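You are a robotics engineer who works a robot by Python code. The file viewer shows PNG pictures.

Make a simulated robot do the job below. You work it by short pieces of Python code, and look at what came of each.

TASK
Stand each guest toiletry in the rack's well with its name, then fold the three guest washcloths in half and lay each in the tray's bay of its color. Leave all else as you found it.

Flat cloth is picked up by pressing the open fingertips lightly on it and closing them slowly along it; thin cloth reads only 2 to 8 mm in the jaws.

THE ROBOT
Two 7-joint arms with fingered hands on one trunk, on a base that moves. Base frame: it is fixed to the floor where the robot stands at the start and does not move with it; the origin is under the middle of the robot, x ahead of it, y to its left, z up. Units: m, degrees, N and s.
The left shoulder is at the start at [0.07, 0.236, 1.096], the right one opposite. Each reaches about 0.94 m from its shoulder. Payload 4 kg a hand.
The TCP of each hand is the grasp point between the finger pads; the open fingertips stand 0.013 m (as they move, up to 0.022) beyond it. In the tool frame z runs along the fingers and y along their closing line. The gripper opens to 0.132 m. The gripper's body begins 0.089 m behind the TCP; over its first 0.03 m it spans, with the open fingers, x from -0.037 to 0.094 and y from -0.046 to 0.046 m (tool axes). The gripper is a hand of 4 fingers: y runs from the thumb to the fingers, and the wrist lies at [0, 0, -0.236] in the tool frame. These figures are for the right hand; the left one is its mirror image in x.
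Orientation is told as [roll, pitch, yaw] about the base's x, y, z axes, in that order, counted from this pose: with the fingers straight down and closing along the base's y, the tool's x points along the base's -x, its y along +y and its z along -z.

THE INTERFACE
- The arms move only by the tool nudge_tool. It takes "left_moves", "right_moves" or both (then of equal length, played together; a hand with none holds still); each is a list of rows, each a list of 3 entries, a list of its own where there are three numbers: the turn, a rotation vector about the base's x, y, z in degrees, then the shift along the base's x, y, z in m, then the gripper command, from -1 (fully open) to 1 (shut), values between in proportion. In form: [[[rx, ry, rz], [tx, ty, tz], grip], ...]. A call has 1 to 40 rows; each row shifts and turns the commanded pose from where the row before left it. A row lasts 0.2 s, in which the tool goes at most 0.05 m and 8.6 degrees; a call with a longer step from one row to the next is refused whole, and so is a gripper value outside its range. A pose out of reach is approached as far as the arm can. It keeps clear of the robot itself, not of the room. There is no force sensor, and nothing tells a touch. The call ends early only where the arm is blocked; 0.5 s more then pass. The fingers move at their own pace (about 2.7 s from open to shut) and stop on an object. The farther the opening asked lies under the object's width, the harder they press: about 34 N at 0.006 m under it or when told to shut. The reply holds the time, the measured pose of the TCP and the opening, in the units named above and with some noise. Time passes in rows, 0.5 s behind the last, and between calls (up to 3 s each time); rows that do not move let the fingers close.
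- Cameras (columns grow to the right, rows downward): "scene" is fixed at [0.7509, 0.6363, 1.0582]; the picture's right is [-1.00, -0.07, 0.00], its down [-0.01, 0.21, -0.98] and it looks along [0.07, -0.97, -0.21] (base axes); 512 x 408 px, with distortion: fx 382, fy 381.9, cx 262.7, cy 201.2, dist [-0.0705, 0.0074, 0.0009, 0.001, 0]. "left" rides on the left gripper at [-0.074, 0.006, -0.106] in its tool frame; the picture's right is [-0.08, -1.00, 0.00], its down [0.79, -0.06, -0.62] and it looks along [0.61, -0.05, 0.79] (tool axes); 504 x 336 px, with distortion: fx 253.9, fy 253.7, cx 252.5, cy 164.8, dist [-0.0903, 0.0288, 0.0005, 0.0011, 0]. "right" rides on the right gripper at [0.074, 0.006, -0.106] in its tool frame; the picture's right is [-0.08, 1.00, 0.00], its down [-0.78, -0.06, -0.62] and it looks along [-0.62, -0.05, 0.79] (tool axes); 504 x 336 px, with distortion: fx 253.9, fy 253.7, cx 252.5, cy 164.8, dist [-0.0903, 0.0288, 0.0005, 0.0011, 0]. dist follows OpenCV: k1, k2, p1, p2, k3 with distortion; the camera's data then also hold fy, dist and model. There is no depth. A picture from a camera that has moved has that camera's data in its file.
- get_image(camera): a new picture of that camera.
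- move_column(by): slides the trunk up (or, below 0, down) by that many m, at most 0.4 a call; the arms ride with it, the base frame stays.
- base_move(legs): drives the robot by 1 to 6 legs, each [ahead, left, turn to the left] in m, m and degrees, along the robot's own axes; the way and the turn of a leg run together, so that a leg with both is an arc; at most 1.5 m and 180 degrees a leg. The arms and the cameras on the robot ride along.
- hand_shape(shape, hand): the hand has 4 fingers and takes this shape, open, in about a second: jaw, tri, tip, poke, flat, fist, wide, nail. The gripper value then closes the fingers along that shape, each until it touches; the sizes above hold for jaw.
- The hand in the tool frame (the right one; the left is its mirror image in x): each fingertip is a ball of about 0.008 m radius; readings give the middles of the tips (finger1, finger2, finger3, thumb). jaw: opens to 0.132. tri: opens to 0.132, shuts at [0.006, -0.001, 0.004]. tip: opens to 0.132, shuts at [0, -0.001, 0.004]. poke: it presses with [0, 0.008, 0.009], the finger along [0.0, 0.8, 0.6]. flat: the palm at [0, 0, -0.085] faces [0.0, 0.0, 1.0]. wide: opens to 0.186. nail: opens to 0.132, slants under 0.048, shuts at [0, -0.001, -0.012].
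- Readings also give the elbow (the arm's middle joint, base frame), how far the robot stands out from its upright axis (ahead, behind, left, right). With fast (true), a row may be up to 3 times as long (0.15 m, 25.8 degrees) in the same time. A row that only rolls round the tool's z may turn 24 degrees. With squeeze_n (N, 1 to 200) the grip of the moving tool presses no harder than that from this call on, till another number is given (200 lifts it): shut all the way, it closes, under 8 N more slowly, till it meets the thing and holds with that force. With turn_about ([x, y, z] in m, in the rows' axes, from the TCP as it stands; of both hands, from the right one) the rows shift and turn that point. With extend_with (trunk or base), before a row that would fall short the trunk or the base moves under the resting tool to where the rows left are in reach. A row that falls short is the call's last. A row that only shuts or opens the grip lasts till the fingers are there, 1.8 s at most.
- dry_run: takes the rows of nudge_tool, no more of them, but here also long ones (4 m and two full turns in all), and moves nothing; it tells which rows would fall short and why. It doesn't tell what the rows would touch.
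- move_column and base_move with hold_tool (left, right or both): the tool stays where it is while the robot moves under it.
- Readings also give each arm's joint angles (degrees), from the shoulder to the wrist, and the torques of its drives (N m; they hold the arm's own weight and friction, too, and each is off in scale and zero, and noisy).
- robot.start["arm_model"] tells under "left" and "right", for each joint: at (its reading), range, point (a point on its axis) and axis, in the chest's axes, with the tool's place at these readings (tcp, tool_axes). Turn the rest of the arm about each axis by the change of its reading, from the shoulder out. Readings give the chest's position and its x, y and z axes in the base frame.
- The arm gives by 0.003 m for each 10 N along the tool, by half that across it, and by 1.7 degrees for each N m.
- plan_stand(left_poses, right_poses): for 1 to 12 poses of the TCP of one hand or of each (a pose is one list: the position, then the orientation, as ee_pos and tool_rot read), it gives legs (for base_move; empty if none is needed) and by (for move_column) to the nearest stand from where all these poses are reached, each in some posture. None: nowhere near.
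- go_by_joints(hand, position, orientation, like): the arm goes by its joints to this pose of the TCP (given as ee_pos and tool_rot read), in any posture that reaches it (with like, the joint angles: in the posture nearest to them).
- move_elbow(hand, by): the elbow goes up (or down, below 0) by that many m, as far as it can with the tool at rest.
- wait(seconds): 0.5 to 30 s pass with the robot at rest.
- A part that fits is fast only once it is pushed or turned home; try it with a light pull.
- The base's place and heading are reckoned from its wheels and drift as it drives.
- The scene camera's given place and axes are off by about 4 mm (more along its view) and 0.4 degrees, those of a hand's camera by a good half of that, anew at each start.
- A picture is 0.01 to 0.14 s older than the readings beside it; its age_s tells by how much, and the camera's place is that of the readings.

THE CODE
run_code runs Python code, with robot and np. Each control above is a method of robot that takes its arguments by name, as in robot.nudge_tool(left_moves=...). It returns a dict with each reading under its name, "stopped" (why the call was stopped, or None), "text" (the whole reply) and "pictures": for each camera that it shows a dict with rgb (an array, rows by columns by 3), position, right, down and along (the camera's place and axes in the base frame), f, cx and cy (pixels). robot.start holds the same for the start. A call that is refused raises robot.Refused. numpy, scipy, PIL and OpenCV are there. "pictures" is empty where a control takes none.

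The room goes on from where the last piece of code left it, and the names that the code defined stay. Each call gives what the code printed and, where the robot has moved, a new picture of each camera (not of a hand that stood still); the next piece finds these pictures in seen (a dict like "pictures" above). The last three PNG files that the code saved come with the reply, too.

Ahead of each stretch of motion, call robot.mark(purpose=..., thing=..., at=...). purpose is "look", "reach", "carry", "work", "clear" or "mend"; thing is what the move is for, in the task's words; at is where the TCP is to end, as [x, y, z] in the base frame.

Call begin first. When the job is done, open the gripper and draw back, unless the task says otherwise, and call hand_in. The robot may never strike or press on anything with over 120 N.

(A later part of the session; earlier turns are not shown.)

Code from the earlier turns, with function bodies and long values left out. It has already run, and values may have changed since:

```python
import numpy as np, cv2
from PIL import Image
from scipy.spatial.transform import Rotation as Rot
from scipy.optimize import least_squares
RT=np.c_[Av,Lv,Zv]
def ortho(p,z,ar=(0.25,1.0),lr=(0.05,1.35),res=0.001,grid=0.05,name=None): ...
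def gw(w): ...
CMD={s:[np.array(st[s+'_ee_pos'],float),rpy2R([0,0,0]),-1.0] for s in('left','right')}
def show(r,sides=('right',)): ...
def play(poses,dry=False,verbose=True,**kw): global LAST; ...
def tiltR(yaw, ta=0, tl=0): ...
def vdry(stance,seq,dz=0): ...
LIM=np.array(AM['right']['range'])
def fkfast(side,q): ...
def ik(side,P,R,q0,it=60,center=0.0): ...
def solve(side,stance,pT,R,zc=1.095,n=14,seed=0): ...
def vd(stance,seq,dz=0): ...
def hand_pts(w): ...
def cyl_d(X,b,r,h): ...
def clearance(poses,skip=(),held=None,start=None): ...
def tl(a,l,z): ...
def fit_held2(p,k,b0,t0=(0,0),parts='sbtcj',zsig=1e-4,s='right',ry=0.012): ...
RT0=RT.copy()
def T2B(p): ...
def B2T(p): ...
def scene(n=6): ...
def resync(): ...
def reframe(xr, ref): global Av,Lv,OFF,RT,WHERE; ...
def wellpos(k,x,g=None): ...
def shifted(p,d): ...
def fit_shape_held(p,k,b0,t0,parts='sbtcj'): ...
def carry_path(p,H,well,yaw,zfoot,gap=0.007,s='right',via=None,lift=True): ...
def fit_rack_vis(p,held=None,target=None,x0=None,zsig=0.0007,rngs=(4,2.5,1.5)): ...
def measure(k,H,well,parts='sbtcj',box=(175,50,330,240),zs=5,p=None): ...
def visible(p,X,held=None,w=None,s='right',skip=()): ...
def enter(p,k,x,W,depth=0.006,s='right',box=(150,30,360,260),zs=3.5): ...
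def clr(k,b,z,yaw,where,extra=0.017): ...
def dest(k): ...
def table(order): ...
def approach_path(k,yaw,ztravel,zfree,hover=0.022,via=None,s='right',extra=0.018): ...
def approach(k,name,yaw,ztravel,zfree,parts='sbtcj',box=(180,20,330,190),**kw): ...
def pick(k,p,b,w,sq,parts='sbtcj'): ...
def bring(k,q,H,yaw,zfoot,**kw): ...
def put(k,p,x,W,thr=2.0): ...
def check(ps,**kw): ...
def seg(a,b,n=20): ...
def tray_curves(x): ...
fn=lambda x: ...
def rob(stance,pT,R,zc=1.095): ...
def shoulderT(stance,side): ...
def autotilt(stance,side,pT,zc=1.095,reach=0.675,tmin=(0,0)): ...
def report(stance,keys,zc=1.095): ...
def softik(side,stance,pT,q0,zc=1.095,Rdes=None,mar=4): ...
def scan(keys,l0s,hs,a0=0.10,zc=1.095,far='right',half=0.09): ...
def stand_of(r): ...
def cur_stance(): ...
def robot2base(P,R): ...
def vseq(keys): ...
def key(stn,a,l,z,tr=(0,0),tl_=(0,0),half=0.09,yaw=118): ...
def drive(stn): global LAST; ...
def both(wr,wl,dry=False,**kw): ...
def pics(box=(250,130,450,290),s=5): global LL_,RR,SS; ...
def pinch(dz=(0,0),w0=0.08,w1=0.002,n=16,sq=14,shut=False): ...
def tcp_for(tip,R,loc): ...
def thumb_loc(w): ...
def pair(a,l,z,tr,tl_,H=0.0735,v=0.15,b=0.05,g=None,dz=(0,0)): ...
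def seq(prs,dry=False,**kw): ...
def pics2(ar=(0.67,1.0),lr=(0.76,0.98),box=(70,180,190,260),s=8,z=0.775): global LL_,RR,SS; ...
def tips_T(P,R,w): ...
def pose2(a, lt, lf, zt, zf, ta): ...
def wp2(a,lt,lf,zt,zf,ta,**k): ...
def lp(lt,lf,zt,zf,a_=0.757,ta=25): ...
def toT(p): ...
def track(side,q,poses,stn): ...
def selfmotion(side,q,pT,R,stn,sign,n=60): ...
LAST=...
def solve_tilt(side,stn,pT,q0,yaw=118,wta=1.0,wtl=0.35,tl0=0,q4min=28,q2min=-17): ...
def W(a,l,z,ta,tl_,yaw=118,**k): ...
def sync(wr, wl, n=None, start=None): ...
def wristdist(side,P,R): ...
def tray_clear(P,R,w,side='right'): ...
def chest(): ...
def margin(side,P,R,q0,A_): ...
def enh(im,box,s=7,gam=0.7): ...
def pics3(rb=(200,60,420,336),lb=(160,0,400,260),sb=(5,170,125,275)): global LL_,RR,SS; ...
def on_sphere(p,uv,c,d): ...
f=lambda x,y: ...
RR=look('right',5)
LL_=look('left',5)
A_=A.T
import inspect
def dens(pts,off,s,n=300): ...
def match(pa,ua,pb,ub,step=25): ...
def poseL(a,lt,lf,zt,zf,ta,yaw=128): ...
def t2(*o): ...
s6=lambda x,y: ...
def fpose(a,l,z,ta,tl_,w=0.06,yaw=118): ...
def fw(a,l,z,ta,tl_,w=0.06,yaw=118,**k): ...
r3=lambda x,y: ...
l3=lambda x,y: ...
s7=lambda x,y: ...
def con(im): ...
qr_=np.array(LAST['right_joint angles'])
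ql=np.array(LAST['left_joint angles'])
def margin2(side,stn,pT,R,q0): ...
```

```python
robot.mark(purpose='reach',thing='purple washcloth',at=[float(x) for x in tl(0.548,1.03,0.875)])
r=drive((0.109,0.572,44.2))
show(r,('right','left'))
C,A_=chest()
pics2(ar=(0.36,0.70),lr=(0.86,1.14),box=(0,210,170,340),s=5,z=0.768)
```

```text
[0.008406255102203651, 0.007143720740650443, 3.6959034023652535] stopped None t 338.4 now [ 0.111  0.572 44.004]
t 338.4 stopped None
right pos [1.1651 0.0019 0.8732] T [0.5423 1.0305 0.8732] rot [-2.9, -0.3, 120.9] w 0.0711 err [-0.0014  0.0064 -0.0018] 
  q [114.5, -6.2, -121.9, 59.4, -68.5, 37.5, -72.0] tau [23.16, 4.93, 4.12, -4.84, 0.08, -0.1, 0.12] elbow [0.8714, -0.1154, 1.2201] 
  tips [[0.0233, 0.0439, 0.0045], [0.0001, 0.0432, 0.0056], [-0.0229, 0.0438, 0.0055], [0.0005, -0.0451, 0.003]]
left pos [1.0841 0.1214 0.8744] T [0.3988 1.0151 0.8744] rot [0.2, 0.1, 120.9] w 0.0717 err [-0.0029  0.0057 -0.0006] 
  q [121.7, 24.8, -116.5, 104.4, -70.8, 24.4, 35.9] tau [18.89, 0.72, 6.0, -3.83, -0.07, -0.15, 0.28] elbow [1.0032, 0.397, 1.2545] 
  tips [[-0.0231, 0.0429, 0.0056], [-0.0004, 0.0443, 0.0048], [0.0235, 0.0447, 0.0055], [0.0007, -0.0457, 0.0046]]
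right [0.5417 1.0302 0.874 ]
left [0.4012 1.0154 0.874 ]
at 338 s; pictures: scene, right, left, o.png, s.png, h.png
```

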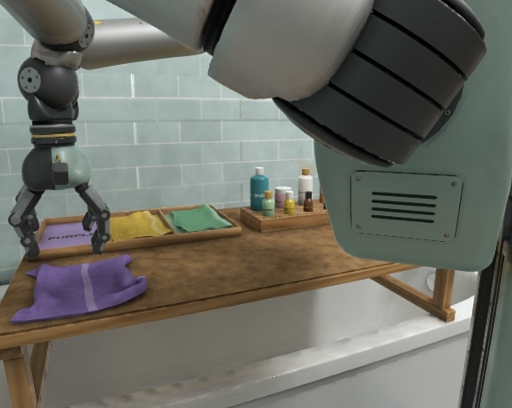

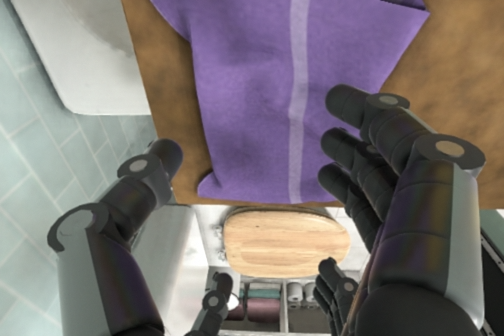

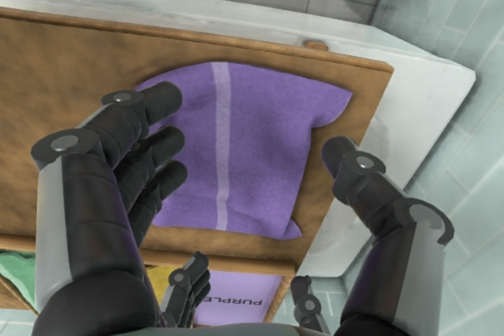

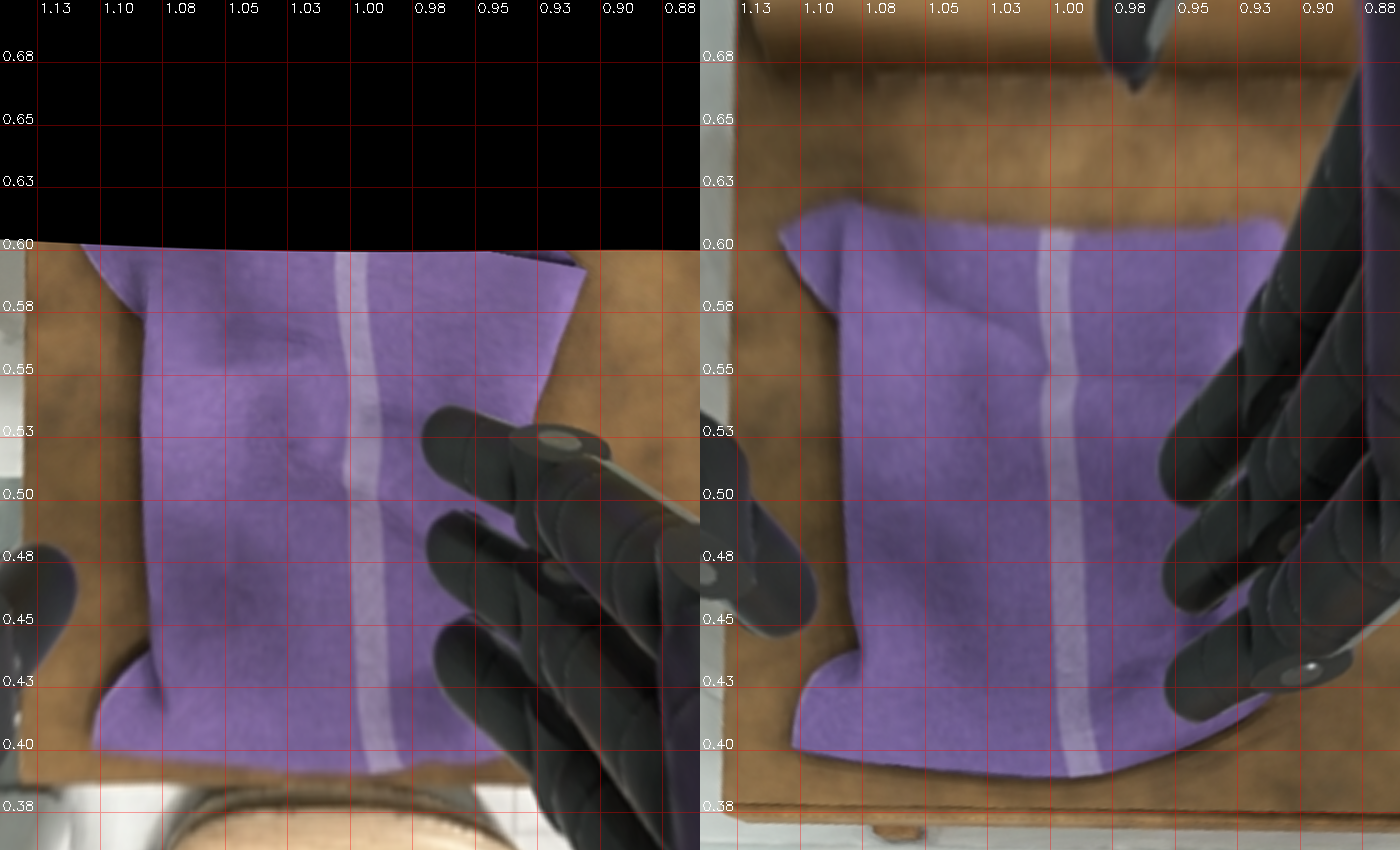

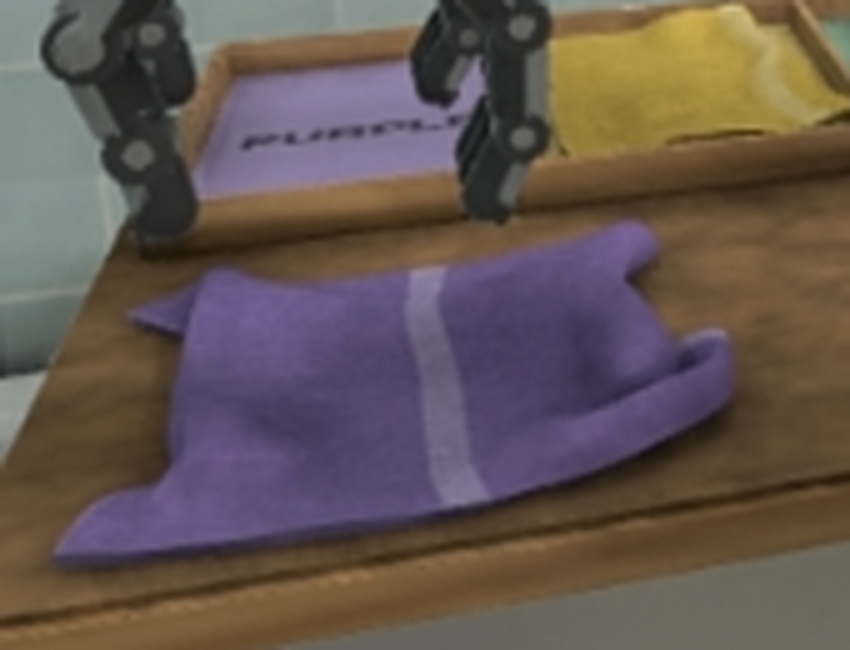

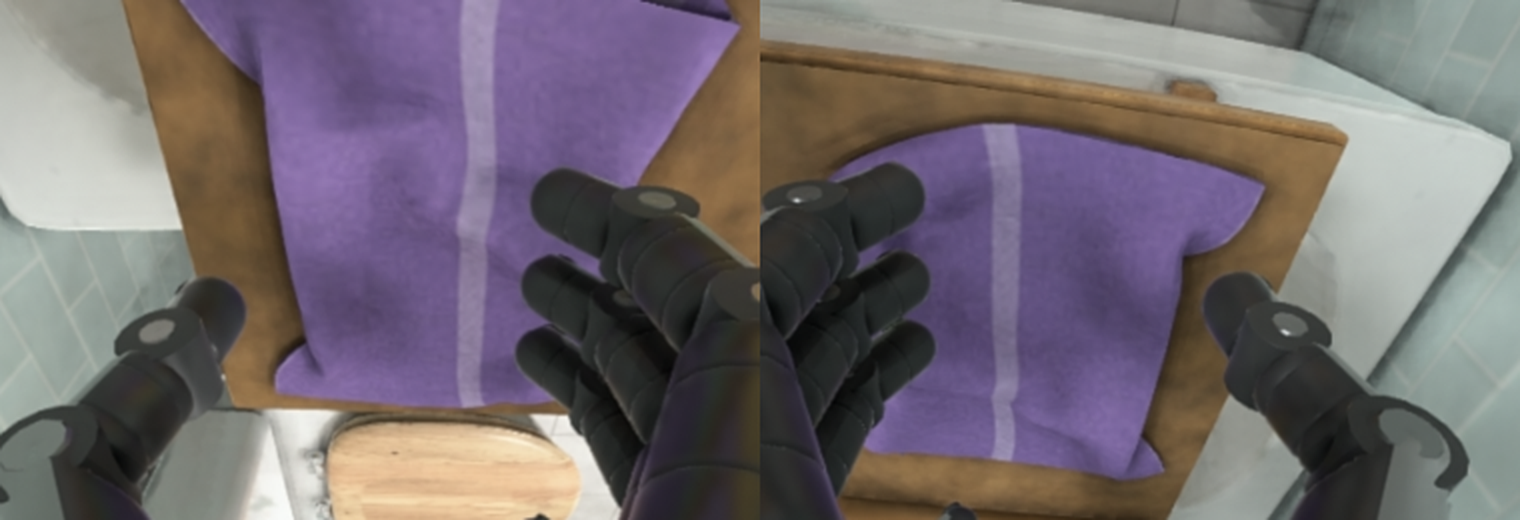

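```python
_=resync()
for s in CMD: print(s,B2T(CMD[s][0]))
k=dict(w=0.072,yaw=118)
robot.mark(purpose='mend',thing='purple washcloth',at=[float(x) for x in fpose(0.59,1.062,0.769,8,12,**k)[0]])
wr=[fw(0.563,1.028,0.81,8,10,v=0.15,**k),fw(0.567,1.03,0.785,8,10,v=0.08,**k),fw(0.567,1.03,0.769,8,10,v=0.04,**k)]
wl=[fw(0.416,1.016,0.81,8,7,v=0.15,**k),fw(0.42,1.02,0.785,8,7,v=0.08,**k),fw(0.42,1.02,0.769,8,7,v=0.04,**k)]
p1=sync(wr,wl)
p2=sync([fw(0.591,1.062,0.769,8,11,v=0.05,**k)],[fw(0.42,1.056,0.769,8,7,v=0.05,**k)],start={s:p1[s][-1] for s in p1})
p3=sync([fw(0.59,1.061,0.80,7,10,v=0.12,**k),W(0.59,1.06,0.845,2,5,117,v=0.15),W(0.578,1.024,0.85,0,1,117,v=0.15)],[fw(0.419,1.055,0.80,7,6,v=0.12,**k),W(0.435,1.055,0.845,2,2,117,v=0.15),W(0.43,1.016,0.85,0,0,117,v=0.15)],start={s:p2[s][-1] for s in p2})
allp={s:p1[s]+[p1[s][-1]]+p2[s]+[p2[s][-1]]+p3[s] for s in p1}
qr_=np.array(LAST['right_joint angles'])
print([margin('right',p[0],p[1],qr_,A_) for p in allp['right'][::4]])
r=play(allp,dry=True)
if 'fall short' not in r['text']:
    play(allp)
    pics2(ar=(0.36,0.70),lr=(0.88,1.16),box=(0,210,170,340),s=6,z=0.768)
```

```text
left [0.4012 1.0154 0.874 ]
right [0.5417 1.0302 0.874 ]
[(array([ 127.,   52., -129.,  103.,  -74.,   17.,  -56.]), 0.0), (array([ 118.,   52., -128.,   99.,  -69.,    2.,  -56.]), 0.0), (array([ 114.,   52., -127.,   98.,  -67.,    0.,  -56.]), 0.0), (array([ 113.,   50., -127.,   91.,  -65.,    2.,  -61.]), 0.0), (array([ 117.,   50., -128.,   90.,  -68.,    6.,  -62.]), 0.0), (array([ 125.,   54., -129.,   99.,  -76.,   18.,  -59.]), 0.0)]
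21 rows: every row is in reach
left fingertips at the last pose, as now bent (base frame): [[1.049, 0.095, 0.845], [1.058, 0.074, 0.846], [1.069, 0.054, 0.845], [1.138, 0.115, 0.847]]
right fingertips at the last pose, as now bent (base frame): [[1.148, -0.074, 0.845], [1.138, -0.053, 0.845], [1.127, -0.033, 0.845], [1.217, -0.013, 0.848]]
t 343.1 stopped None
right pos [ 1.1778 -0.0358  0.8514] T [0.5816 1.024  0.8514] rot [-1.3, 0.2, 116.8] w 0.0713 err [ 0.0017 -0.0032  0.0014] 
  q [109.5, -7.0, -123.2, 50.6, -72.6, 36.6, -76.8] tau [23.39, 3.38, 3.15, -5.19, 0.04, 0.06, 0.02] elbow [0.8824, -0.116, 1.1945] 
  tips [[0.0233, 0.0439, 0.0045], [0.0001, 0.0432, 0.0056], [-0.0229, 0.0438, 0.0055], [0.0004, -0.0451, 0.004]]
left pos [1.0959 0.0944 0.8514] T [0.4282 1.0128 0.8514] rot [-0.2, 0.2, 116.9] w 0.0723 err [-0.0036  0.0001  0.0014] 
  q [118.1, 20.4, -117.4, 99.0, -69.0, 22.9, 31.5] tau [18.97, 0.72, 5.06, -4.35, 0.0, -0.07, 0.27] elbow [1.0114, 0.3645, 1.2406] 
  tips [[-0.0231, 0.0429, 0.0056], [-0.0004, 0.0443, 0.0048], [0.0235, 0.0447, 0.0055], [0.0007, -0.0457, 0.0046]]
right [0.5805 1.0231 0.851 ]
left [0.4301 1.012  0.8501]
at 343 s; pictures: scene, right, left, o.png, s.png, h.png
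```

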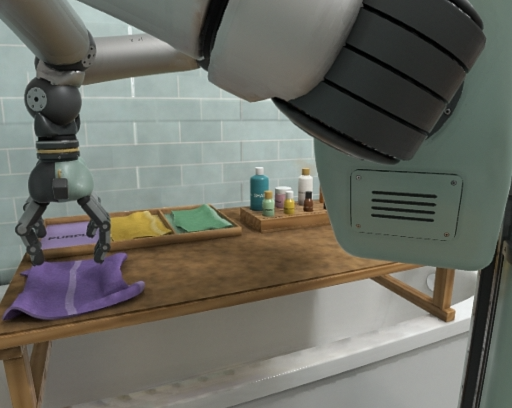

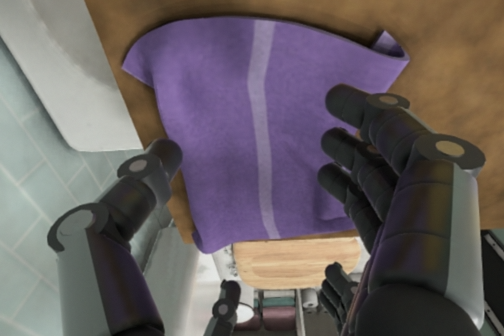

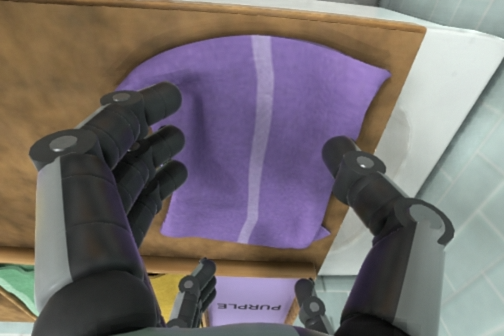

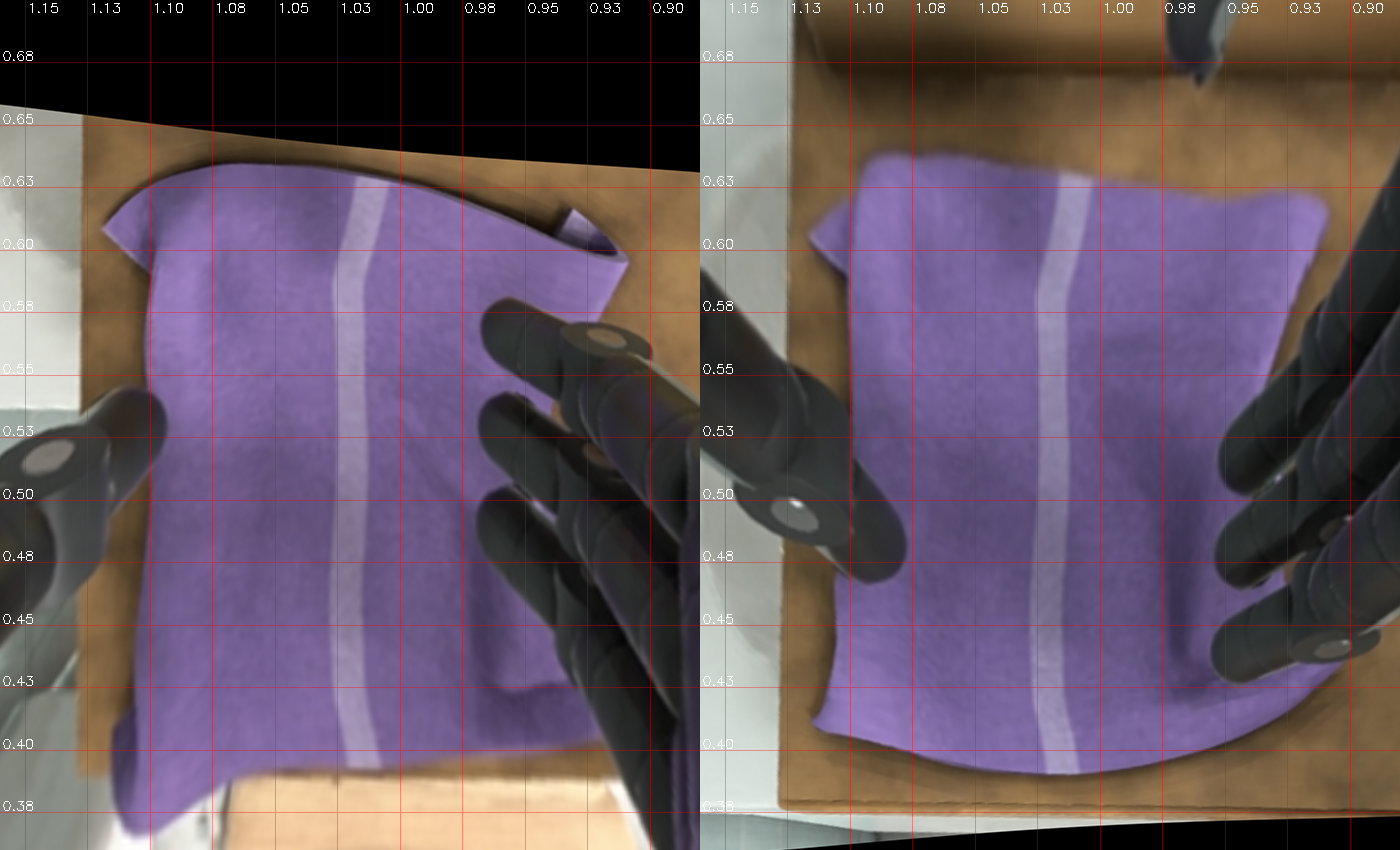

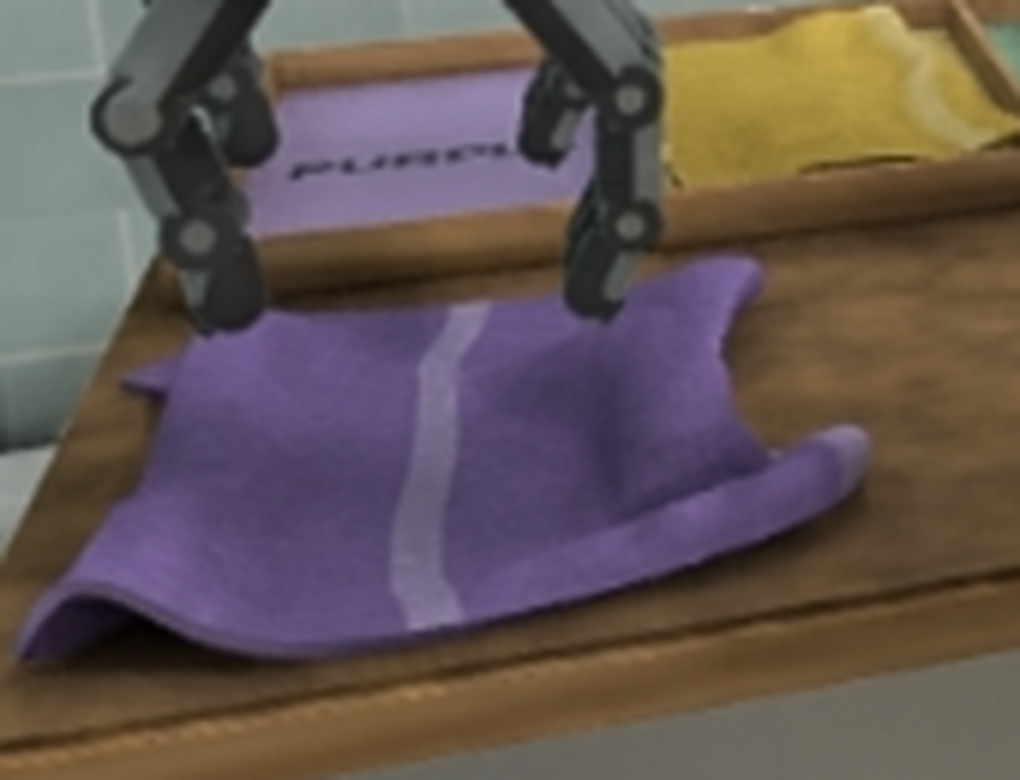

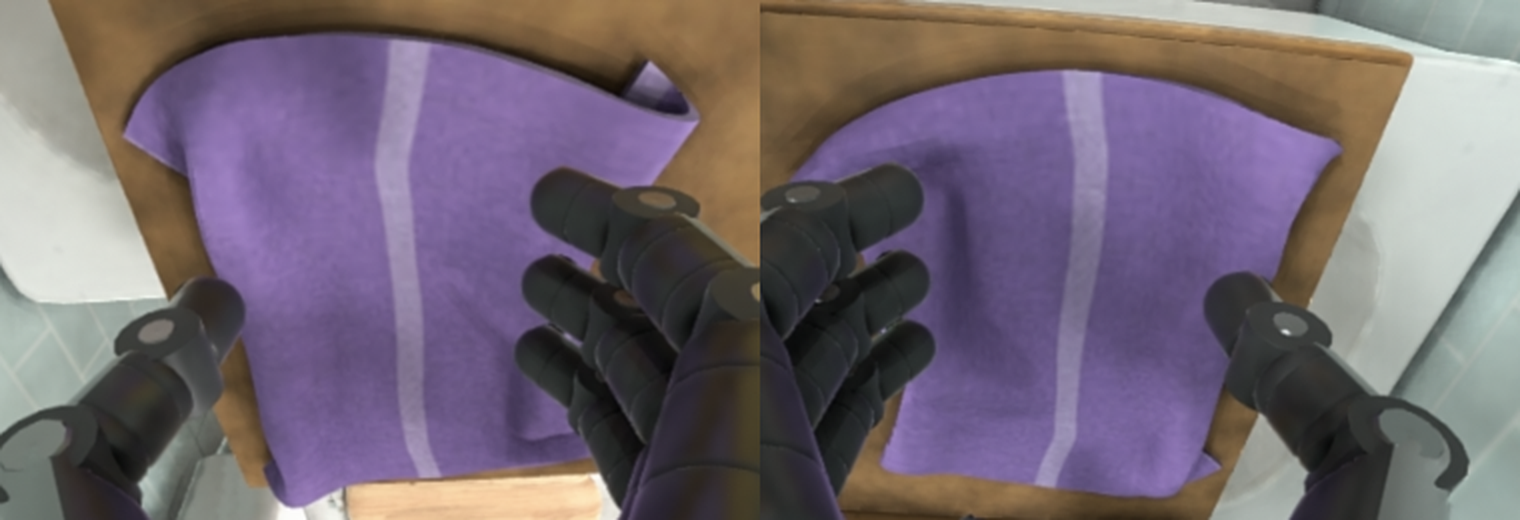

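```python
A_=chest()[1].T; C=chest()[0]
print(margin('right',CMD['right'][0],CMD['right'][1],qr_,A_))
_=resync()
for s in CMD: print(s,B2T(CMD[s][0]))
robot.mark(purpose='reach',thing='purple washcloth',at=[float(x) for x in tl(0.567,1.013,0.773)])
wr=[W(0.568,1.013,0.80,0,-1,117,v=0.10,g=gw(0.073)),W(0.567,1.013,0.773,0,-1,117,v=0.04)]
wl=[W(0.430,1.0137,0.80,0,-1,117,v=0.10,g=gw(0.073)),W(0.430,1.0137,0.773,0,-1,117,v=0.04)]
wr[0].pop('g');wl[0].pop('g')
ps=sync(wr,wl)
print([margin('right',p[0],p[1],qr_,A_) for p in ps['right'][::3]])
r=play(ps,dry=True)
if 'fall short' not in r['text']:
    play(ps)
    pics2(ar=(0.38,0.64),lr=(0.93,1.10),box=(0,210,170,340),s=6,z=0.767)
```

```text
(array([ 112.,   -8., -130.,   54.,  -65.,   42.,  -71.]), 0.0)
left [0.4301 1.012  0.8501]
right [0.5805 1.0231 0.851 ]
[(array([ 112.,   -7., -130.,   55.,  -65.,   41.,  -71.]), 0.0), (array([ 107.,   -8., -129.,   55.,  -65.,   37.,  -70.]), 0.0), (array([ 105.,   -7., -128.,   55.,  -64.,   35.,  -70.]), 0.0)]
8 rows: every row is in reach
left fingertips at the last pose, as now bent (base frame): [[1.05, 0.096, 0.769], [1.06, 0.075, 0.769], [1.07, 0.055, 0.768], [1.14, 0.116, 0.769]]
right fingertips at the last pose, as now bent (base frame): [[1.133, -0.067, 0.768], [1.122, -0.046, 0.768], [1.112, -0.026, 0.768], [1.202, -0.006, 0.768]]
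t 345.1 stopped None
right pos [ 1.1625 -0.0279  0.7773] T [0.5674 1.0142 0.7773] rot [0.8, -0.2, 117.0] w 0.0718 err [0.0013 0.0002 0.0043] 
  q [102.7, -7.3, -123.8, 51.8, -69.4, 31.7, -73.9] tau [17.28, 1.09, 2.41, -2.16, 0.24, 0.4, 0.02] elbow [0.8921, -0.1184, 1.1526] 
  tips [[0.0233, 0.0439, 0.0045], [0.0001, 0.0432, 0.0056], [-0.0229, 0.0438, 0.0055], [0.0001, -0.0466, 0.0032]]
left pos [1.0971 0.097  0.7757] T [0.4265 1.0151 0.7757] rot [0.9, -0.3, 117.0] w 0.072 err [-0.0004  0.0038  0.0027] 
  q [110.6, 19.5, -121.1, 96.7, -63.7, 17.3, 30.7] tau [16.07, 0.16, 3.72, -3.19, 0.37, -0.19, 0.25] elbow [1.0273, 0.3573, 1.1994] 
  tips [[-0.0229, 0.0434, 0.0049], [-0.0004, 0.0443, 0.0048], [0.0231, 0.044, 0.0052], [0.0007, -0.0457, 0.0046]]
right [0.5664 1.0149 0.7772]
left [0.4294 1.016  0.7758]
at 345 s; pictures: scene, right, left, o.png, s.png, h.png
```

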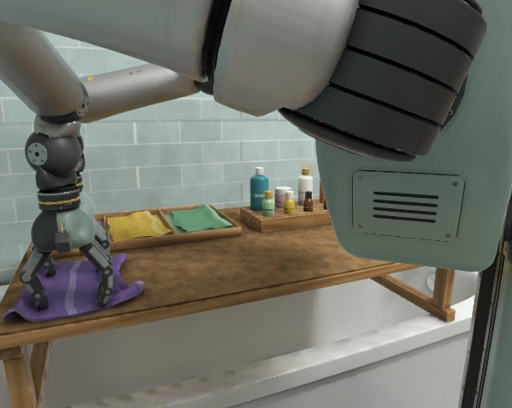

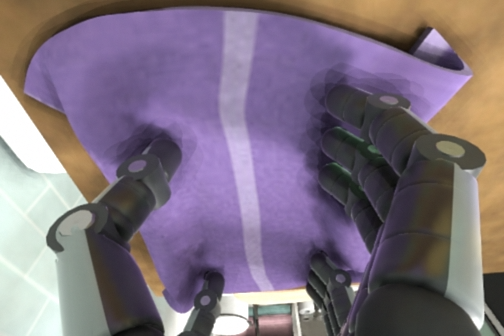

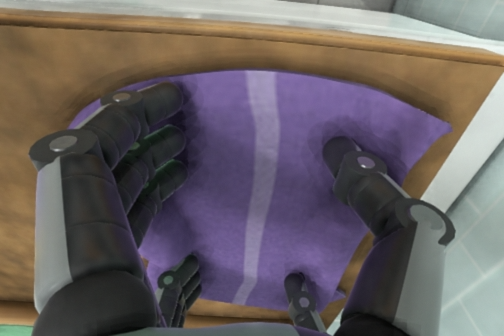

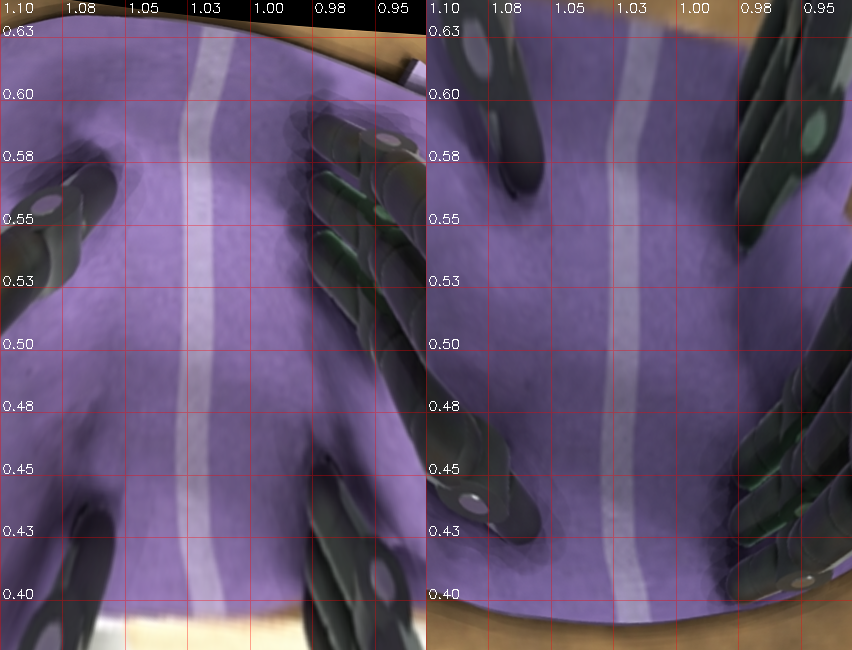

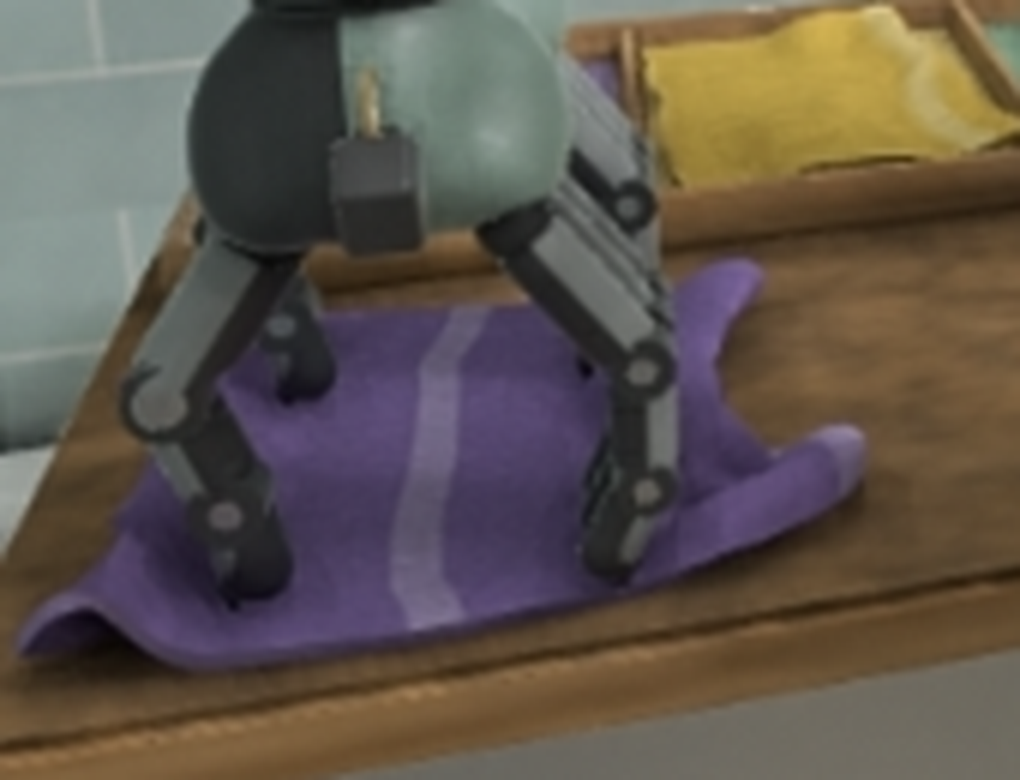

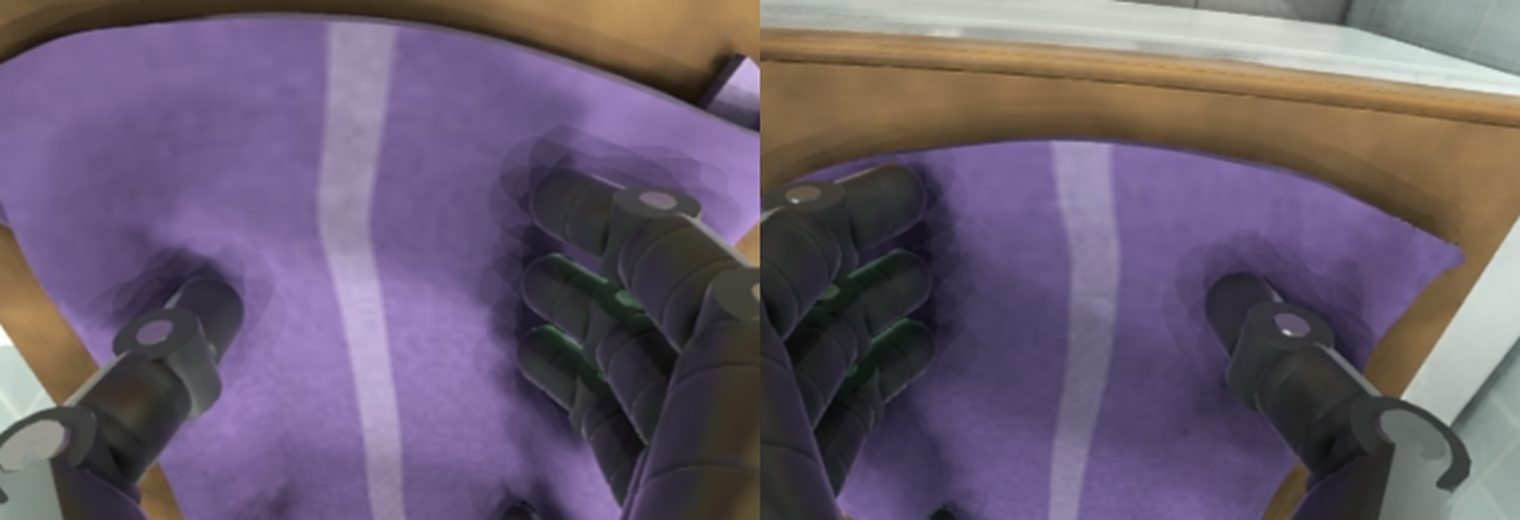

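```python
robot.mark(purpose='work',thing='purple washcloth',at=[float(x) for x in CMD['right'][0]])
pinch(dz=(0.001,0),w0=0.072,w1=0.002,n=15,sq=14)
pics3(rb=(100,0,420,336),lb=(100,20,420,336),sb=(0,230,160,340))
Image.fromarray(enh(RR['rgb'],(80,0,440,336),3)).save('r.png');Image.fromarray(enh(LL_['rgb'],(80,0,440,336),3)).save('l.png')
```

```text
t 350.0 stopped None
right pos [ 1.1604 -0.0284  0.7757] T [0.5669 1.0121 0.7757] rot [1.2, -0.1, 116.7] w 0.0144 err [-0.0008 -0.0003  0.0017] 
  q [102.7, -7.3, -123.8, 52.1, -69.7, 31.6, -73.8] tau [21.19, 2.39, 3.58, -4.02, 1.5, -0.33, 0.01] elbow [0.8904, -0.1159, 1.1511] 
  tips [[0.0226, 0.0182, 0.0042], [-0.0003, 0.0195, 0.0046], [-0.023, 0.0124, 0.0035], [-0.0003, -0.0064, 0.0006]]
left pos [1.0957 0.0945 0.7758] T [0.428  1.0127 0.7758] rot [1.3, 0.0, 116.8] w 0.0121 err [-0.0018  0.0013  0.0028] 
  q [110.5, 19.5, -121.0, 96.7, -63.5, 17.4, 30.7] tau [18.15, 2.02, 2.71, -4.14, -0.83, -1.12, 0.33] elbow [1.0297, 0.3547, 1.1972] 
  tips [[-0.0233, 0.0086, 0.0028], [-0.0002, 0.0165, 0.0047], [0.0235, 0.0107, 0.0037], [0.0, -0.0047, -0.0007]]
right [0.5674 1.0099 0.7764]
left [0.4303 1.0132 0.7756]
at 350 s; pictures: scene, right, left, s.png, r.png, l.png
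```

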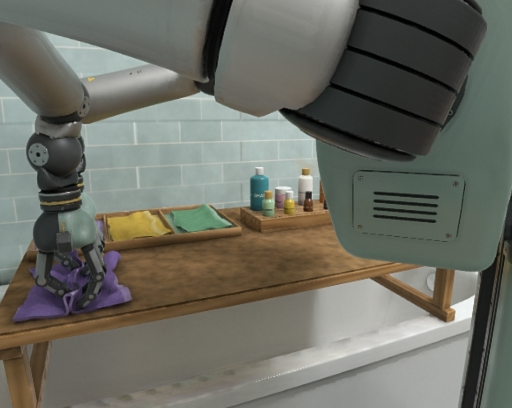

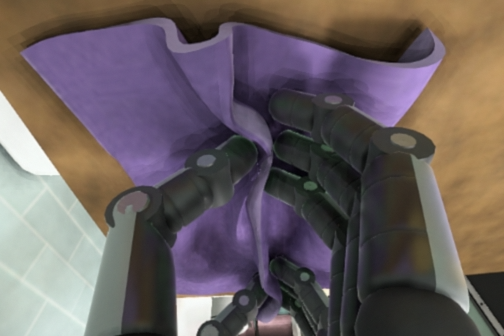

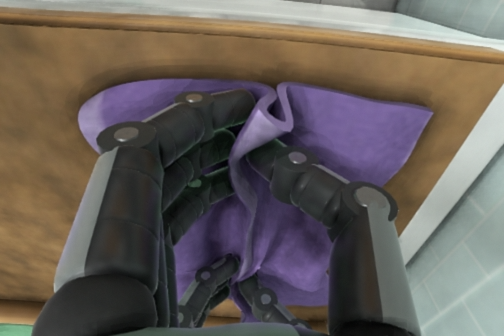

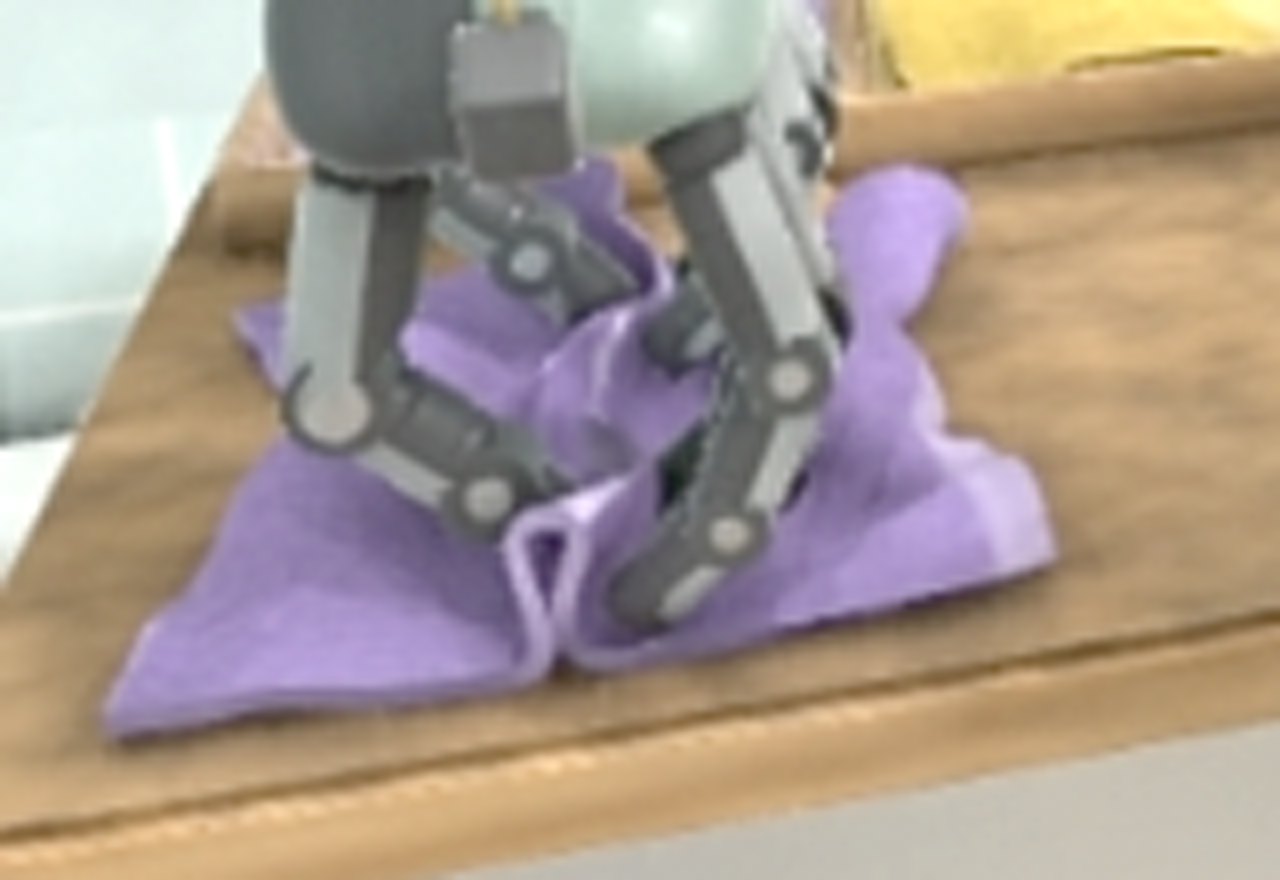

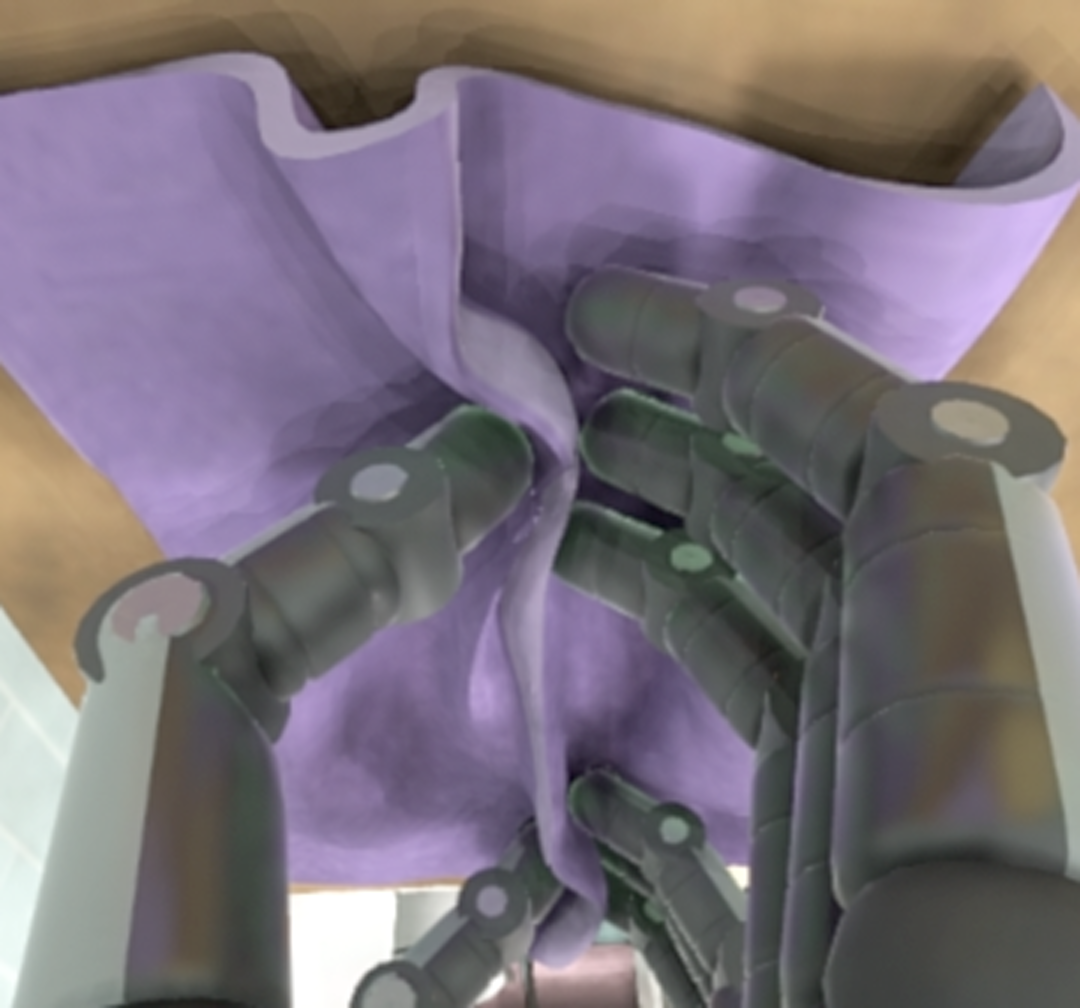

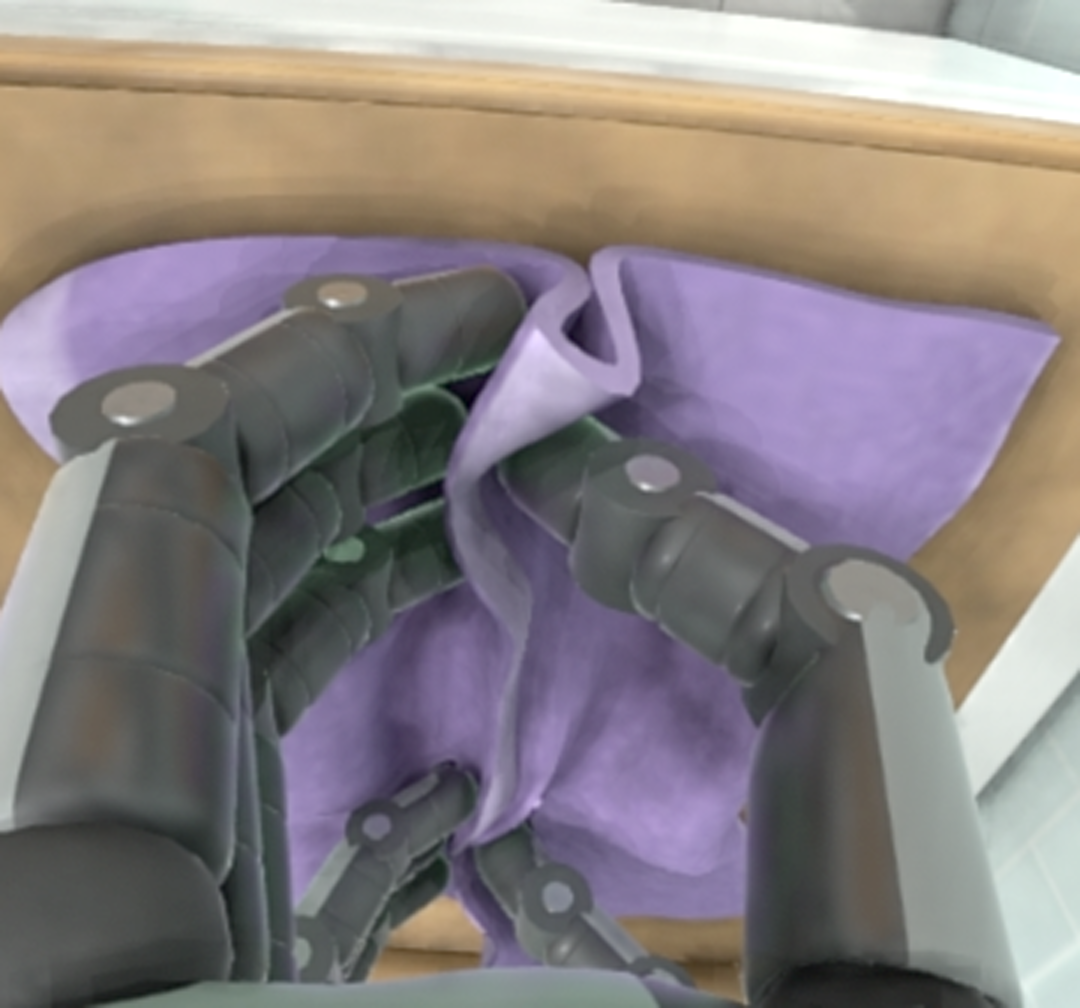

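```python
R30,L30,S30=RR,LL_,SS
a=ortho(RR,0.767,(0.36,0.66),(0.88,1.14),0.0004,0.025); b=ortho(LL_,0.767,(0.36,0.66),(0.88,1.14),0.0004,0.025); c=ortho(SS,0.767,(0.36,0.66),(0.88,1.14),0.0004,0.025)
Image.fromarray(np.hstack([a,b,c])).save('o.png')
Image.fromarray(enh(RR['rgb'],(200,80,320,260),7,0.6)).save('r.png');Image.fromarray(enh(LL_['rgb'],(200,190,320,330),8,0.6)).save('l.png')
```

```text
at 350 s; pictures: o.png, r.png, l.png
```

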